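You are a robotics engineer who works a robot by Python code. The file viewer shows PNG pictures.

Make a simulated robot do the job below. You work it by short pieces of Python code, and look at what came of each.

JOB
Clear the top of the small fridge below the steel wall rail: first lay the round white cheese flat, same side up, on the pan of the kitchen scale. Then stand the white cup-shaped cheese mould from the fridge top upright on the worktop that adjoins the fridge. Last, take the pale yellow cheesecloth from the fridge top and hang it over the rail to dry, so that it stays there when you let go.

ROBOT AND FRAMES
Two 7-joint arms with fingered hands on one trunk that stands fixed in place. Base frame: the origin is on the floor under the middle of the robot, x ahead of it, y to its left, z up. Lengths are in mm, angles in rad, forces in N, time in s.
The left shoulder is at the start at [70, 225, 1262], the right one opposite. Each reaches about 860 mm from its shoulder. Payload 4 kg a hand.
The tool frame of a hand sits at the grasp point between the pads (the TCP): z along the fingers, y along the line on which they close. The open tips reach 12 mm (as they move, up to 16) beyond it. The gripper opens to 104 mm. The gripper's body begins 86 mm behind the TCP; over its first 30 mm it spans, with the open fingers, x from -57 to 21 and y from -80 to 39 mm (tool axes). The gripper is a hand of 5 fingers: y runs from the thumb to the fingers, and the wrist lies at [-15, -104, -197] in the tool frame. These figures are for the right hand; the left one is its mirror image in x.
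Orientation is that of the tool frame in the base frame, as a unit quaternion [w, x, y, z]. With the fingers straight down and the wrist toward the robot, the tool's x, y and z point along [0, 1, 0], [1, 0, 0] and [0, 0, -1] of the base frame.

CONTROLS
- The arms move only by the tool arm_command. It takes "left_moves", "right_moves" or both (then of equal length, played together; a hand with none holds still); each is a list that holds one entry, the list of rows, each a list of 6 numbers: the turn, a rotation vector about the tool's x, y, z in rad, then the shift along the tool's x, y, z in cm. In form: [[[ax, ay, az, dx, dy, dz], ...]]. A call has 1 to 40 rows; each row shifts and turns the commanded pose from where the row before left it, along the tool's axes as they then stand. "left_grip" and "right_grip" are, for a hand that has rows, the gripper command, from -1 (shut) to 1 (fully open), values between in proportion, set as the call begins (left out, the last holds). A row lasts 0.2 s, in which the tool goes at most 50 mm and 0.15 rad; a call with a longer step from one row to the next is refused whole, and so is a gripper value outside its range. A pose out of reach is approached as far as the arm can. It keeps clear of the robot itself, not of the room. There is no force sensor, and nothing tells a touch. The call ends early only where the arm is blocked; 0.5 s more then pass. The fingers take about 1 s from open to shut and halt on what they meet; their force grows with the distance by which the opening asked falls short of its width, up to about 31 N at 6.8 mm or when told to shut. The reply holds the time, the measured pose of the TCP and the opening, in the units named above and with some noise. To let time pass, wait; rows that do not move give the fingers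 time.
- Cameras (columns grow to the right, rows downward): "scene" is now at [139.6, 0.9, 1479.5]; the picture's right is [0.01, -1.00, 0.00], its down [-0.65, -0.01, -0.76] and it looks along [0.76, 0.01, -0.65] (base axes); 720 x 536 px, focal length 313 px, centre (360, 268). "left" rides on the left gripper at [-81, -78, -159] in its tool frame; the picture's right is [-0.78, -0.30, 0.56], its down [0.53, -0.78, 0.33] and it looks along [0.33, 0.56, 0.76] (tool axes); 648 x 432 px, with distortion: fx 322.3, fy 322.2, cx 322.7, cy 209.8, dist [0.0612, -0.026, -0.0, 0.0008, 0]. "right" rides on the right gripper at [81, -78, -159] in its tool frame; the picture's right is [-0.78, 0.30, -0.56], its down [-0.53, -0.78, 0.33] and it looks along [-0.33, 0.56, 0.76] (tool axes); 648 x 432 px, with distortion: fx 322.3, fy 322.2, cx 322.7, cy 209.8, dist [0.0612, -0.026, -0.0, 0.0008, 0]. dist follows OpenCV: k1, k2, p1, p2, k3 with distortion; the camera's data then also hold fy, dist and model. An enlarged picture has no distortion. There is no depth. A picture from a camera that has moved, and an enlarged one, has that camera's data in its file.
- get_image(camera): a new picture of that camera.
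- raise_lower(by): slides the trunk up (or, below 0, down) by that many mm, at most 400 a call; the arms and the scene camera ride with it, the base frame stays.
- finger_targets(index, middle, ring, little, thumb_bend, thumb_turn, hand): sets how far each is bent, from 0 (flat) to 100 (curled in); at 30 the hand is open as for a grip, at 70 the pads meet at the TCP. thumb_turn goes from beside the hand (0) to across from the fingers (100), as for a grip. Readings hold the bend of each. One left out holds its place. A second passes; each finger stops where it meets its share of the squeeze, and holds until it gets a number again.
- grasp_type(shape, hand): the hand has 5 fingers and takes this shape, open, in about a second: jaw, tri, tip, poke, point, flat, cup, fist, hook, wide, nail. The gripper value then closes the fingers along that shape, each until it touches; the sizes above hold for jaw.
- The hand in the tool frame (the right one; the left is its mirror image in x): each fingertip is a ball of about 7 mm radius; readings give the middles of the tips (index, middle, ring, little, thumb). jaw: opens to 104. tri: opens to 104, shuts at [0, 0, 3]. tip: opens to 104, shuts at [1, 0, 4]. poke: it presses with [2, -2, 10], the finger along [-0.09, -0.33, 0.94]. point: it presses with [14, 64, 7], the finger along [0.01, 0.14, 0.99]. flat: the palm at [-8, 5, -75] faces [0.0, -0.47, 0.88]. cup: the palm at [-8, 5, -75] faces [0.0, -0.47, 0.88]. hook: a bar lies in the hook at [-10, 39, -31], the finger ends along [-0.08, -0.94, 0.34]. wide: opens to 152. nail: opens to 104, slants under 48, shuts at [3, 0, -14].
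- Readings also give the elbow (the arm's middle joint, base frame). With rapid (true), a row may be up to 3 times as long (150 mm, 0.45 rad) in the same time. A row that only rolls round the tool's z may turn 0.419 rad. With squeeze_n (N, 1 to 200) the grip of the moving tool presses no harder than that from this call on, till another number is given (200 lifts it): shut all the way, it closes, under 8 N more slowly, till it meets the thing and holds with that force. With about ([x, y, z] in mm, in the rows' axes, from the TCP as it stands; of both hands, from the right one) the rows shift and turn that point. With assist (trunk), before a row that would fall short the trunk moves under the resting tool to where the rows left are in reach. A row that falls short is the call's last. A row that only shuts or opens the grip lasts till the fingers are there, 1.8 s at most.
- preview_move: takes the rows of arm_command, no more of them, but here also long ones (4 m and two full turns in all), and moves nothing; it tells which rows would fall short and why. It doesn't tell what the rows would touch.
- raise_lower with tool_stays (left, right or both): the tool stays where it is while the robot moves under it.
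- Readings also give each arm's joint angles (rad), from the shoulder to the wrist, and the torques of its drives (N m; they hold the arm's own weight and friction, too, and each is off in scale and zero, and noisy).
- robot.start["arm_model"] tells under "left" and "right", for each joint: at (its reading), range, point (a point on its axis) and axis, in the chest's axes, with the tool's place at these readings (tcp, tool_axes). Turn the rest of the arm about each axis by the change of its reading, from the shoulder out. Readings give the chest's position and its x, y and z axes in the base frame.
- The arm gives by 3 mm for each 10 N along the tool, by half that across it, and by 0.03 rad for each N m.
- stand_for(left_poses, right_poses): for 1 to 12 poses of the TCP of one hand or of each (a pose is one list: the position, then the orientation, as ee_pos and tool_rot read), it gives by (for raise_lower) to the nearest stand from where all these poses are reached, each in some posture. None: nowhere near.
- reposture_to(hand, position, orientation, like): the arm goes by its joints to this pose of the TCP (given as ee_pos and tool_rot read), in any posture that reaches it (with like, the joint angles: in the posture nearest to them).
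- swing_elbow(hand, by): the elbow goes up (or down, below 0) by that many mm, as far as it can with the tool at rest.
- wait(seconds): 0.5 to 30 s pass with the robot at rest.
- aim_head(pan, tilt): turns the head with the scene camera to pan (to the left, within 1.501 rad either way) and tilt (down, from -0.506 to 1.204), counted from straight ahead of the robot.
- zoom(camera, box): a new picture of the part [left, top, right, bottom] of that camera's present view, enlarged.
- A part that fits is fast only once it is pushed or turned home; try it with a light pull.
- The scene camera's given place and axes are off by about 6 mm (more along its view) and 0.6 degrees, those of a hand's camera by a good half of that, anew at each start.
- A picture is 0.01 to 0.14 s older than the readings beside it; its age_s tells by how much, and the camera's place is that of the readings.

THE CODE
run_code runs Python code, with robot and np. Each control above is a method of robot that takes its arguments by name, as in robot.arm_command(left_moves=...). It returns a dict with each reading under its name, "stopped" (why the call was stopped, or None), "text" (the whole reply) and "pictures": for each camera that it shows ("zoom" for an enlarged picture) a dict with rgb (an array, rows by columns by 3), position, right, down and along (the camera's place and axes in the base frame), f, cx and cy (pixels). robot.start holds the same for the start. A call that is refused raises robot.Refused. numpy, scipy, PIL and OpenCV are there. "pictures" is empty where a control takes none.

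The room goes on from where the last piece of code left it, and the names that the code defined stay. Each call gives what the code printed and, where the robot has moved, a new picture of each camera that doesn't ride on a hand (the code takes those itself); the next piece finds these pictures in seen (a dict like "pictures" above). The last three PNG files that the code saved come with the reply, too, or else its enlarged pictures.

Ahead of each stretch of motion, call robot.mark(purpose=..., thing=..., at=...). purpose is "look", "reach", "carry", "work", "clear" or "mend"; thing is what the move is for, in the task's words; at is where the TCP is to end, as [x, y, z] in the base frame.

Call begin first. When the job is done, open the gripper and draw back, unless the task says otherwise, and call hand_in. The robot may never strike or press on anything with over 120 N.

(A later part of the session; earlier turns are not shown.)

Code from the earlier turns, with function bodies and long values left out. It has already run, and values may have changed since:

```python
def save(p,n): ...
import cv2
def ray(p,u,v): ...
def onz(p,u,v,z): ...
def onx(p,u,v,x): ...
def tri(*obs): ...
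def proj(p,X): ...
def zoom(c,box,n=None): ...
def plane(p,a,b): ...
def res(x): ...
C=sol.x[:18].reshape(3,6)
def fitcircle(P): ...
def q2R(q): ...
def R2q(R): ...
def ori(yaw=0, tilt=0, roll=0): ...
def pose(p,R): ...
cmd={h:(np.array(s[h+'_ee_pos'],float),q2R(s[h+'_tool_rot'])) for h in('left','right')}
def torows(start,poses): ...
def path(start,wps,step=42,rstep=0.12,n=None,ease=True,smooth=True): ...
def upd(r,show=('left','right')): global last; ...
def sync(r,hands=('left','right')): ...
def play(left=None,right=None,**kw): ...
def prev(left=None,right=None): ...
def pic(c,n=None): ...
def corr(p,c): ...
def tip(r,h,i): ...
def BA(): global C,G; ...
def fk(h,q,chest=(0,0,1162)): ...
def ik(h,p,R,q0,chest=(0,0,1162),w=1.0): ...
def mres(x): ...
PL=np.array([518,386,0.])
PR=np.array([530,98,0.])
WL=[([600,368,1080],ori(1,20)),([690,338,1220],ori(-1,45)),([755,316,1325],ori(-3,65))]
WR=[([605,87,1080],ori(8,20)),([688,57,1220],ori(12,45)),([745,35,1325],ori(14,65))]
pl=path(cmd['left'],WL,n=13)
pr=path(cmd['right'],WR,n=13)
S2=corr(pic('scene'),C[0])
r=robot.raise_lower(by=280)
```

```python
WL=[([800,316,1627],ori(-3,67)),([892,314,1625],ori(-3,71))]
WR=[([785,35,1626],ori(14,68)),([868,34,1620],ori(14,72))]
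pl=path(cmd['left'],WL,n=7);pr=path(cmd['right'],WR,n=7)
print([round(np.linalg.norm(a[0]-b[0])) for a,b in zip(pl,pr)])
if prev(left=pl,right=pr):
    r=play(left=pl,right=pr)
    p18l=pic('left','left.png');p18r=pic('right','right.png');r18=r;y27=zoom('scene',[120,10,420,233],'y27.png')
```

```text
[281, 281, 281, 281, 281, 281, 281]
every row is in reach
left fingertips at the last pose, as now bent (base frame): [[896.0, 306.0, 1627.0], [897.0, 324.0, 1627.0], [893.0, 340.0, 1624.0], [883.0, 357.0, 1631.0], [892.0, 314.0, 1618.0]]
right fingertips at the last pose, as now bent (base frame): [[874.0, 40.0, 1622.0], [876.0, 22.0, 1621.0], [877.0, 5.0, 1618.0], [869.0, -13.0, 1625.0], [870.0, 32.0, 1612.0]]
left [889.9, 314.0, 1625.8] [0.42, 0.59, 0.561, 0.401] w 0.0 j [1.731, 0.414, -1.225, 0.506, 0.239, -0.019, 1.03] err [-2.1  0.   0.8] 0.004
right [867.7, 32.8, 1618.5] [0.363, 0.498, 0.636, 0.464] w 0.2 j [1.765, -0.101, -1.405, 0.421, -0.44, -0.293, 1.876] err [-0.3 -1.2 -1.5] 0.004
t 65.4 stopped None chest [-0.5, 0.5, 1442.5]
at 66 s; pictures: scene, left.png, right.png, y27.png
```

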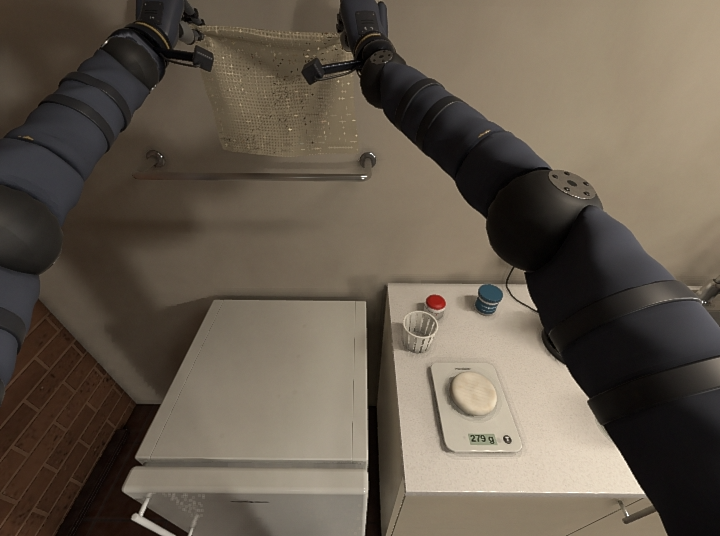

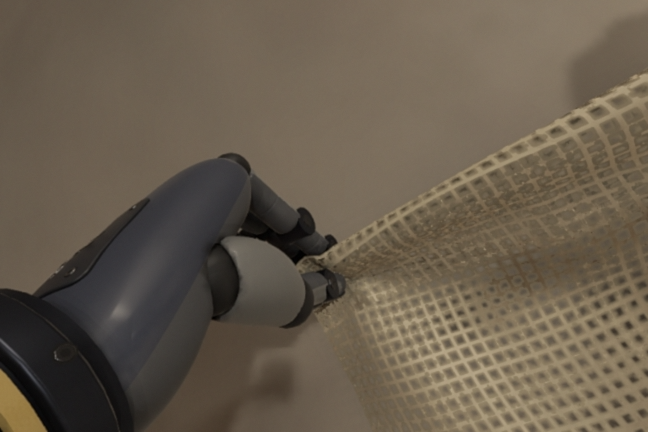

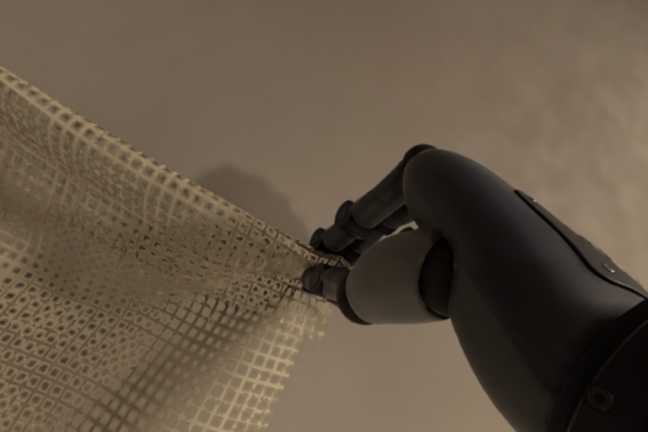

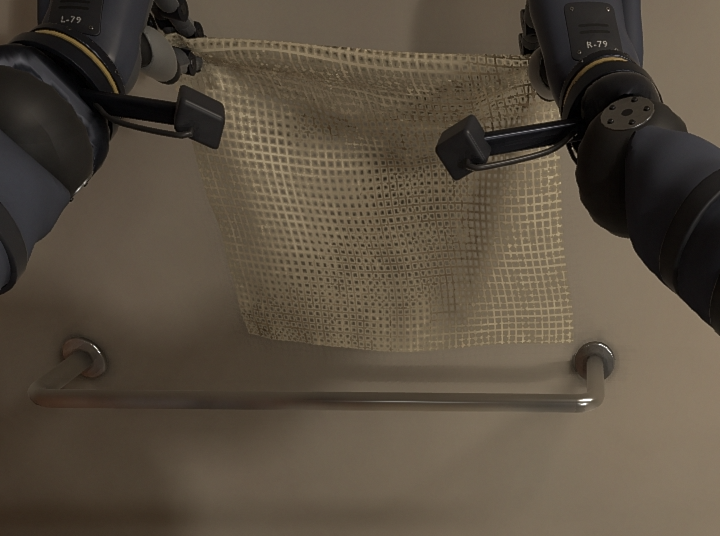

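```python
robot.mark(purpose='work',thing='cheesecloth over the rail',at=[795,40,1275])
WL=[([890,318,1520],ori(-3,58))]
WR=[([876,38,1520],ori(14,62))]
pl=path(cmd['left'],WL,n=5);pr=path(cmd['right'],WR,n=5)
if prev(left=pl,right=pr):
    r=play(left=pl,right=pr)
    p19l=pic('left','left.png');p19r=pic('right','right.png');r19=r;y28=zoom('scene',[120,40,420,263],'y28.png')
```

```text
every row is in reach
left fingertips at the last pose, as now bent (base frame): [[894.0, 310.0, 1521.0], [895.0, 328.0, 1521.0], [891.0, 344.0, 1519.0], [883.0, 361.0, 1528.0], [889.0, 318.0, 1513.0]]
right fingertips at the last pose, as now bent (base frame): [[882.0, 44.0, 1521.0], [884.0, 26.0, 1520.0], [884.0, 9.0, 1518.0], [878.0, -8.0, 1526.0], [877.0, 36.0, 1512.0]]
left [889.0, 316.8, 1520.0] [0.351, 0.636, 0.601, 0.334] w 0.0 j [1.742, 0.525, -1.613, 0.686, 0.525, -0.12, 1.091] err [-1.  -1.2  0. ] 0.004
right [878.9, 34.7, 1517.2] [0.318, 0.529, 0.674, 0.406] w 0.2 j [1.684, -0.065, -1.527, 0.504, -0.124, -0.33, 1.676] err [ 2.9 -3.3 -2.8] 0.004
t 68.0 stopped None chest [-0.1, 0.2, 1441.8]
at 69 s; pictures: scene, left.png, right.png, y28.png
```

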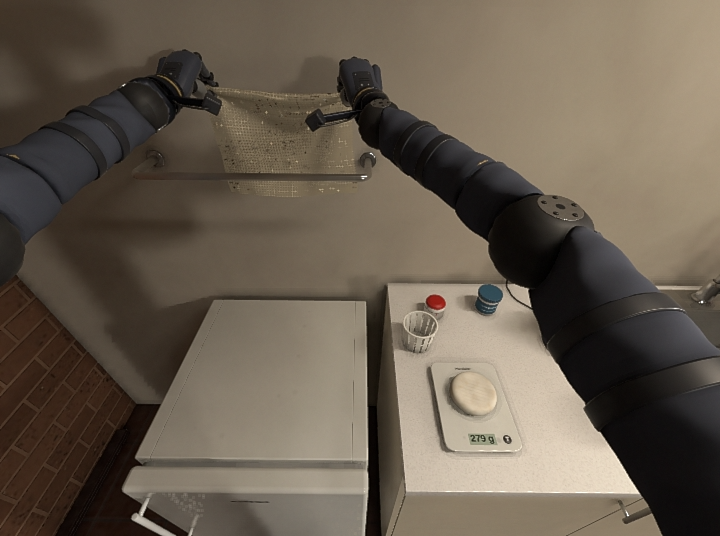

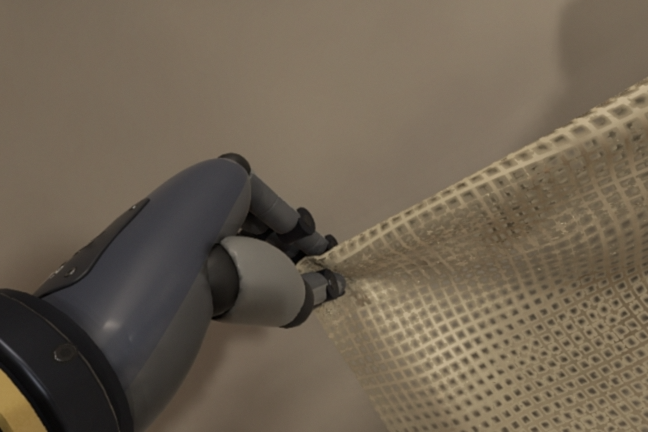

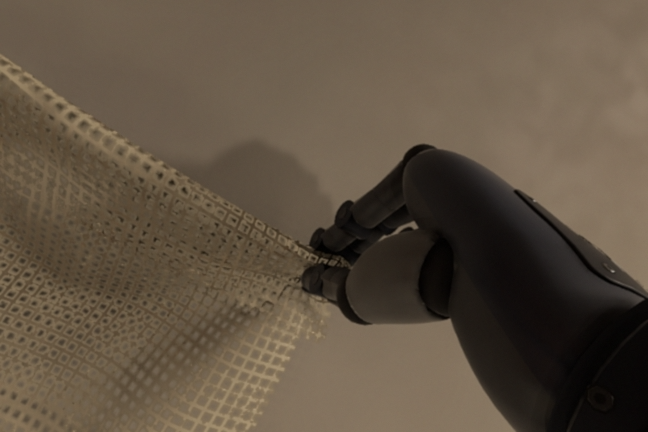

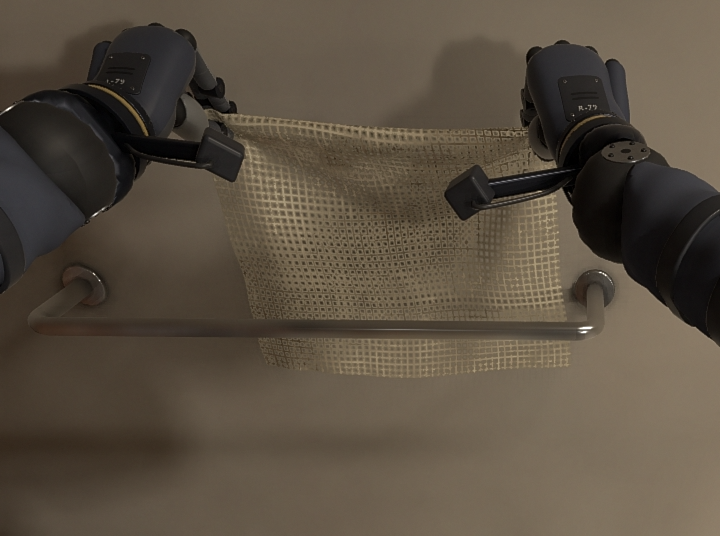

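```python
arc=[(872,1462,52),(838,1430,50),(795,1412,50),(766,1365,50),(770,1318,50),(792,1288,50)]
WL=[([x+(6 if i==0 else 0),324 if i else 321,z],ori(-3,t)) for i,(x,z,t) in enumerate(arc)]
WR=[([x,43 if i else 41,z],ori(12,t+(4 if i==0 else 0))) for i,(x,z,t) in enumerate(arc)]
pl=path(cmd['left'],WL,n=15);pr=path(cmd['right'],WR,n=15)
print([(round(np.linalg.norm(a[0]-b[0])),round(np.hypot(b[0][0]-838,b[0][2]-1349.5))) for a,b in zip(pl,pr)])
if prev(left=pl,right=pr):
    r=play(left=pl,right=pr)
    p20l=pic('left','left.png');p20r=pic('right','right.png');r20=r;y29=zoom('scene',[120,90,420,313],'y29.png')
```

```text
[(280, 163), (280, 142), (280, 123), (280, 105), (281, 87), (281, 77), (281, 75), (281, 76), (281, 75), (281, 75), (281, 72), (281, 72), (281, 76), (281, 76), (281, 77)]
every row is in reach
left fingertips at the last pose, as now bent (base frame): [[796.0, 316.0, 1288.0], [797.0, 334.0, 1288.0], [792.0, 350.0, 1288.0], [786.0, 367.0, 1298.0], [789.0, 325.0, 1281.0]]
right fingertips at the last pose, as now bent (base frame): [[799.0, 49.0, 1288.0], [800.0, 31.0, 1287.0], [800.0, 13.0, 1286.0], [795.0, -3.0, 1296.0], [792.0, 40.0, 1280.0]]
left [791.1, 322.9, 1290.6] [0.306, 0.657, 0.624, 0.292] w 0.0 j [1.178, 0.853, -1.258, 1.321, -0.246, -0.382, 1.587] err [-0.9 -1.1  2.6] 0.003
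right [794.2, 41.0, 1286.8] [0.268, 0.571, 0.703, 0.329] w 0.2 j [1.391, 0.164, -1.62, 1.115, -0.209, -0.759, 1.733] err [ 2.2 -2.  -1.2] 0.005
t 75.9 stopped None chest [-1.0, 0.1, 1441.3]
at 77 s; pictures: scene, left.png, right.png, y29.png
```

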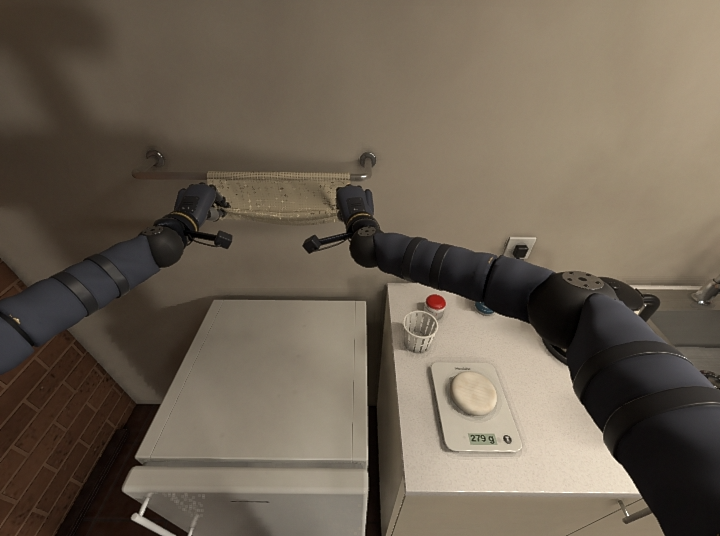

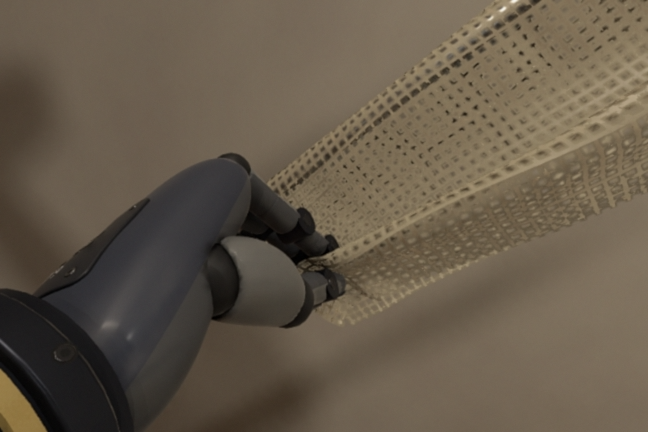

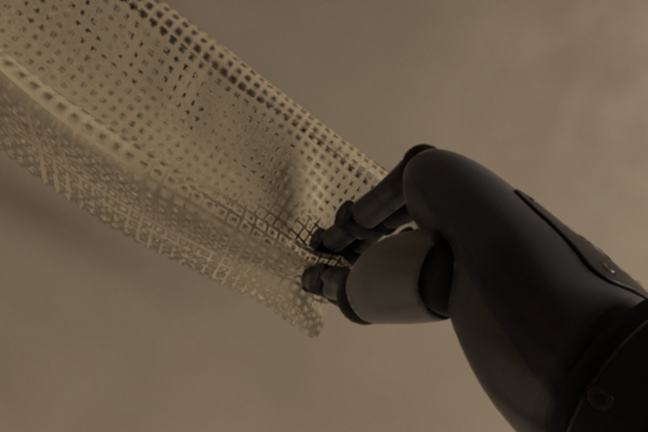

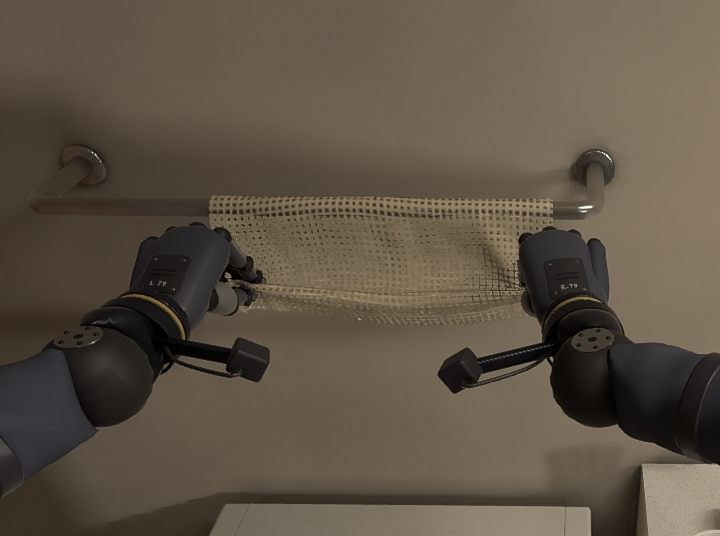

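```python
robot.mark(purpose='clear',thing='cheesecloth',at=[620,-20,1290])
r=play(left=[cmd['left']]*4,right=[cmd['right']]*4,left_grip=-0.28,right_grip=-0.28)
p21l=pic('left','left.png');p21r=pic('right','right.png');r21=r;y30=zoom('scene',[160,130,400,309],'y30.png')
```

```text
left [793.0, 322.4, 1290.4] [0.306, 0.658, 0.624, 0.291] w 54.3 j [1.178, 0.853, -1.258, 1.319, -0.246, -0.38, 1.587] err [ 1.  -1.6  2.4] 0.002
right [794.3, 39.6, 1286.1] [0.268, 0.571, 0.703, 0.329] w 52.6 j [1.391, 0.164, -1.621, 1.117, -0.209, -0.759, 1.731] err [ 2.3 -3.4 -1.9] 0.005
t 78.6 stopped None chest [0.4, 1.3, 1441.1]
at 79 s; pictures: scene, left.png, right.png, y30.png
```

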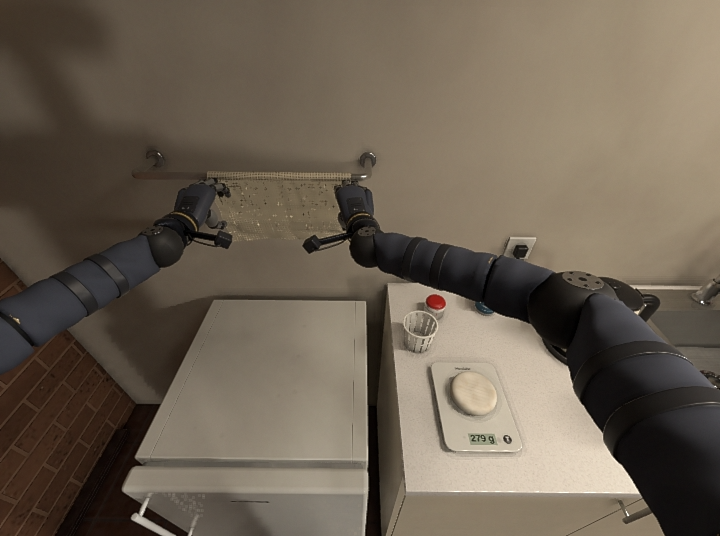

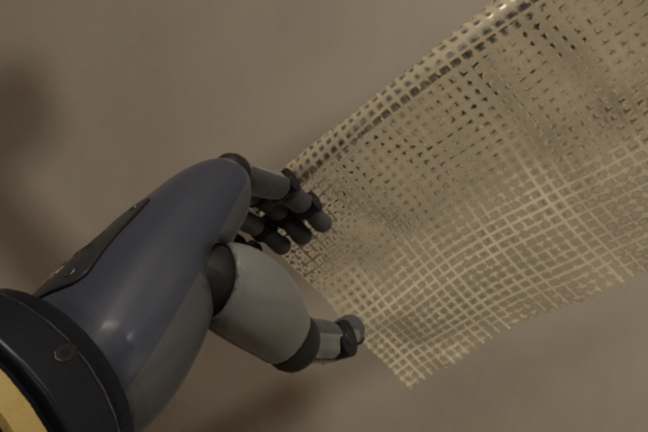

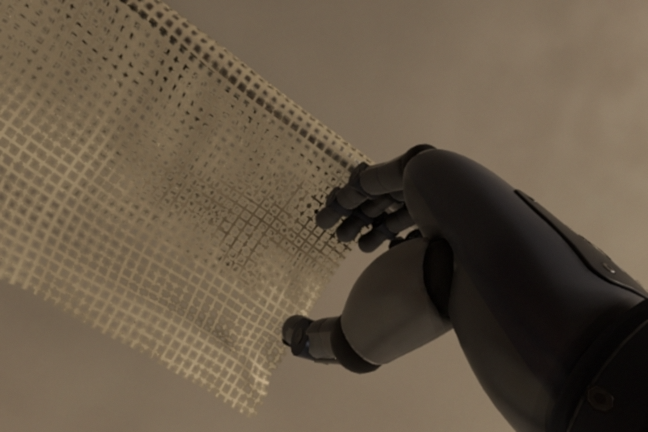

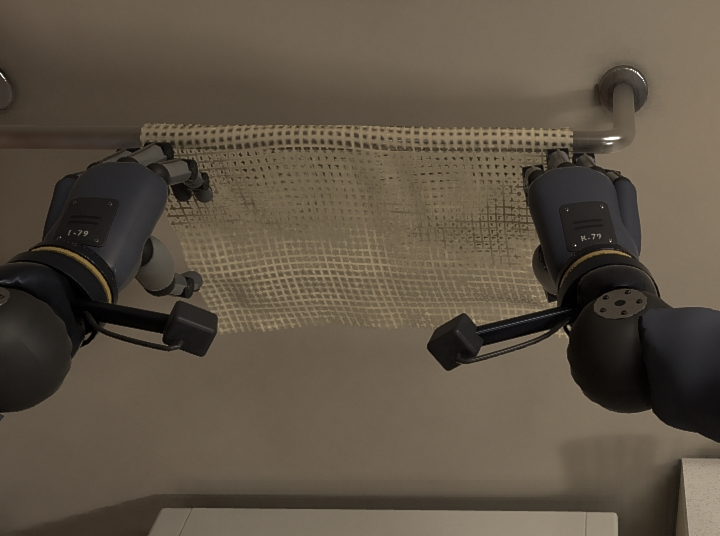

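```python
pl=[(np.array([778,324,1287.]),ori(-3,50)),(np.array([750,326,1286.]),ori(-3,49)),(np.array([715,330,1286.]),ori(-3,47))]
pr=[(np.array([778,41,1287.]),ori(12,50)),(np.array([750,36,1286.]),ori(12,49)),(np.array([715,26,1286.]),ori(12,47))]
pl2=path(pl[-1],[([590,360,1290],ori(-3,38))],n=4);pr2=path(pr[-1],[([590,-40,1290],ori(10,38))],n=4)
if prev(left=pl+pl2,right=pr+pr2):
    r=play(left=pl,right=pr)
    r=play(left=pl2,right=pr2,left_grip=1,right_grip=1)
    S4=pic('scene');p22l=pic('left','left.png');y31=zoom('scene',[160,130,400,309],'y31.png');y32=zoom('scene',[370,280,600,470],'y32.png')
```

```text
every row is in reach
left fingertips at the last pose, as now bent (base frame): [[618.0, 352.0, 1308.0], [620.0, 369.0, 1309.0], [618.0, 386.0, 1312.0], [613.0, 401.0, 1322.0], [564.0, 361.0, 1266.0]]
right fingertips at the last pose, as now bent (base frame): [[619.0, -31.0, 1307.0], [623.0, -48.0, 1307.0], [623.0, -64.0, 1310.0], [621.0, -81.0, 1321.0], [566.0, -47.0, 1264.0]]
left [712.6, 329.9, 1288.1] [0.29, 0.665, 0.631, 0.274] w 54.3 j [1.134, 1.082, -1.29, 1.679, -0.152, -0.525, 1.562] err [-2.4 -0.1  2.1] 0.002
right [715.1, 24.6, 1287.5] [0.251, 0.577, 0.712, 0.31] w 52.6 j [1.407, 0.34, -1.653, 1.543, -0.115, -1.004, 1.669] err [ 0.1 -1.4  1.5] 0.001
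t 83.6 stopped None chest [1.3, 0.4, 1444.2]
left [588.5, 359.0, 1292.5] [0.238, 0.685, 0.651, 0.224] w 151.7 j [1.175, 1.454, -1.347, 2.086, 0.159, -0.586, 1.407] err [-1.5 -1.   2.5] 0.004
right [590.7, -39.9, 1287.8] [0.211, 0.608, 0.724, 0.25] w 151.4 j [1.45, 0.604, -1.655, 2.093, 0.086, -1.316, 1.585] err [ 0.7  0.1 -2.2] 0.004
t 85.6 stopped None chest [0.4, 0.4, 1442.8]
at 86 s; pictures: scene, left.png, y31.png, y32.png
```

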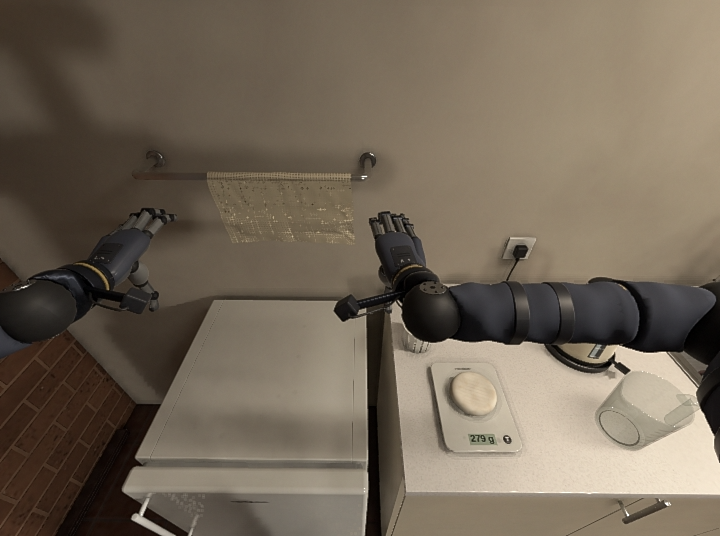

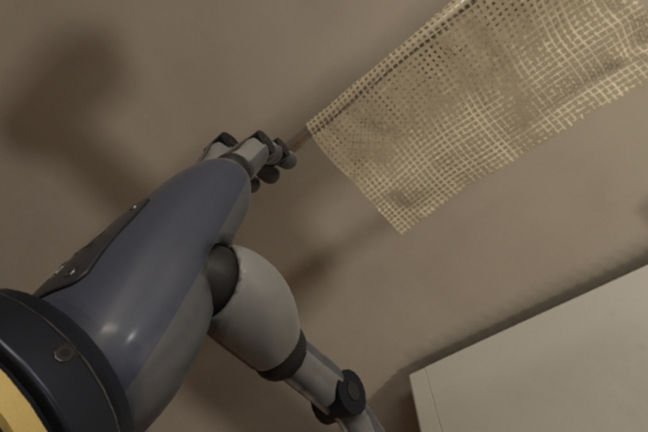

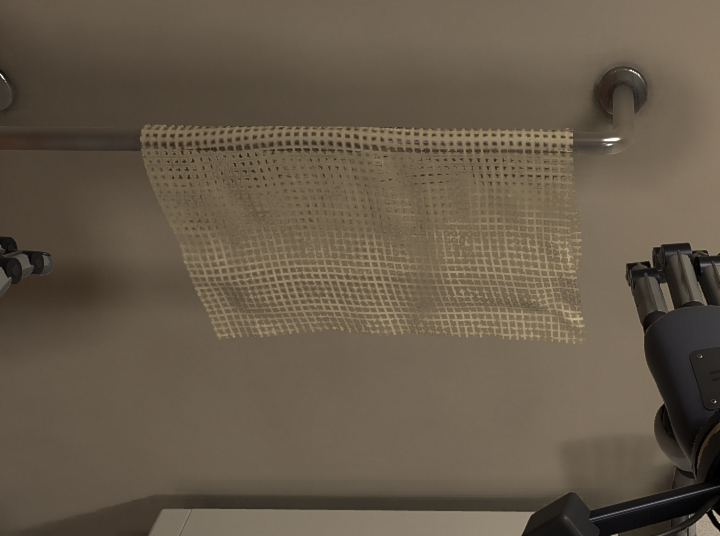

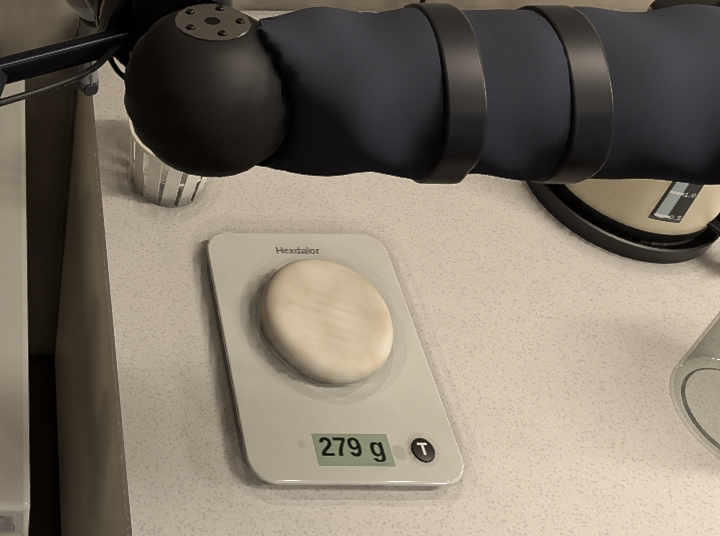

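```python
a=corr(y31,C[0]);print([onx(a,u,v,826).round().tolist() for u,v in((218,338),(320,331),(450,337),(584,342))])
r=robot.wait(seconds=3)
y33=zoom('scene',[160,130,400,309],'y33.png');p23l=pic('left','left.png')
g=lambda p:cv2.cvtColor(np.asarray(p['rgb']).astype('uint8'),cv2.COLOR_RGB2GRAY).astype(np.float32)
print('hem',cv2.phaseCorrelate(g(y31)[270:370,200:600],g(y33)[270:370,200:600]),'flange',cv2.phaseCorrelate(g(y31)[40:170,580:700],g(y33)[40:170,580:700]))
print(y31['position'],y33['position'],r['time'])
```

```text
[[826.0, 344.0, 1167.0], [826.0, 250.0, 1176.0], [826.0, 134.0, 1171.0], [826.0, 13.0, 1167.0]]
hem ((0.12089779700454528, 0.045182560705555375), 0.8826850484848022) flange ((-0.19239746033869665, 0.5755400583719421), 0.9596430286360376)
[1.4010e+02 1.0000e+00 1.6598e+03] [1.3960e+02 1.1000e+00 1.6598e+03] 88.6
at 89 s; pictures: scene, y33.png, left.png
```

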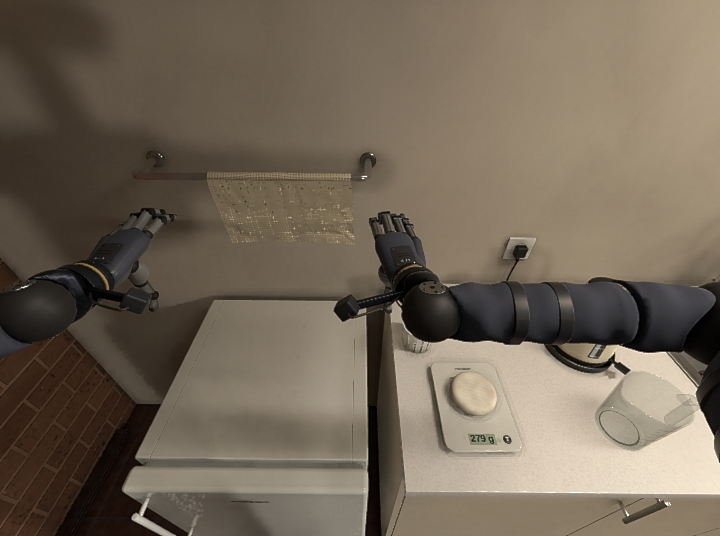

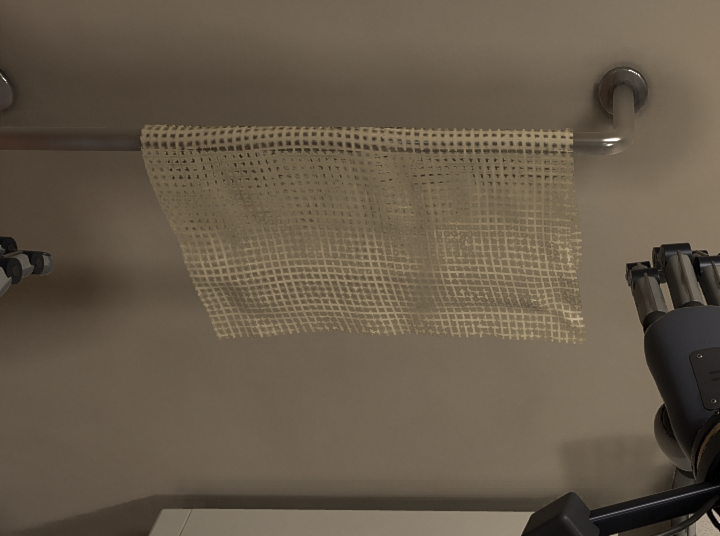

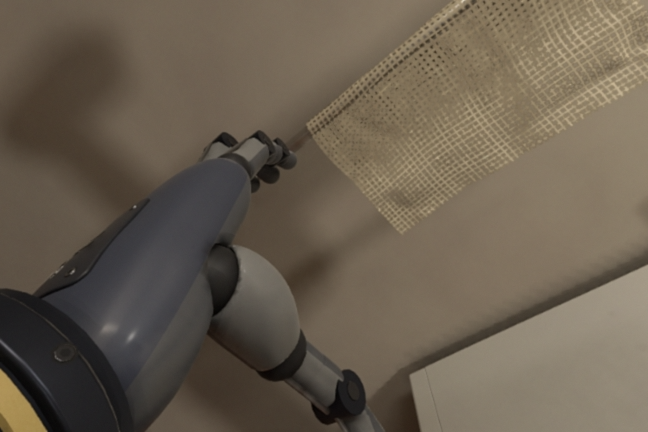

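Request:
hand_in()

```text
Handed in.
```

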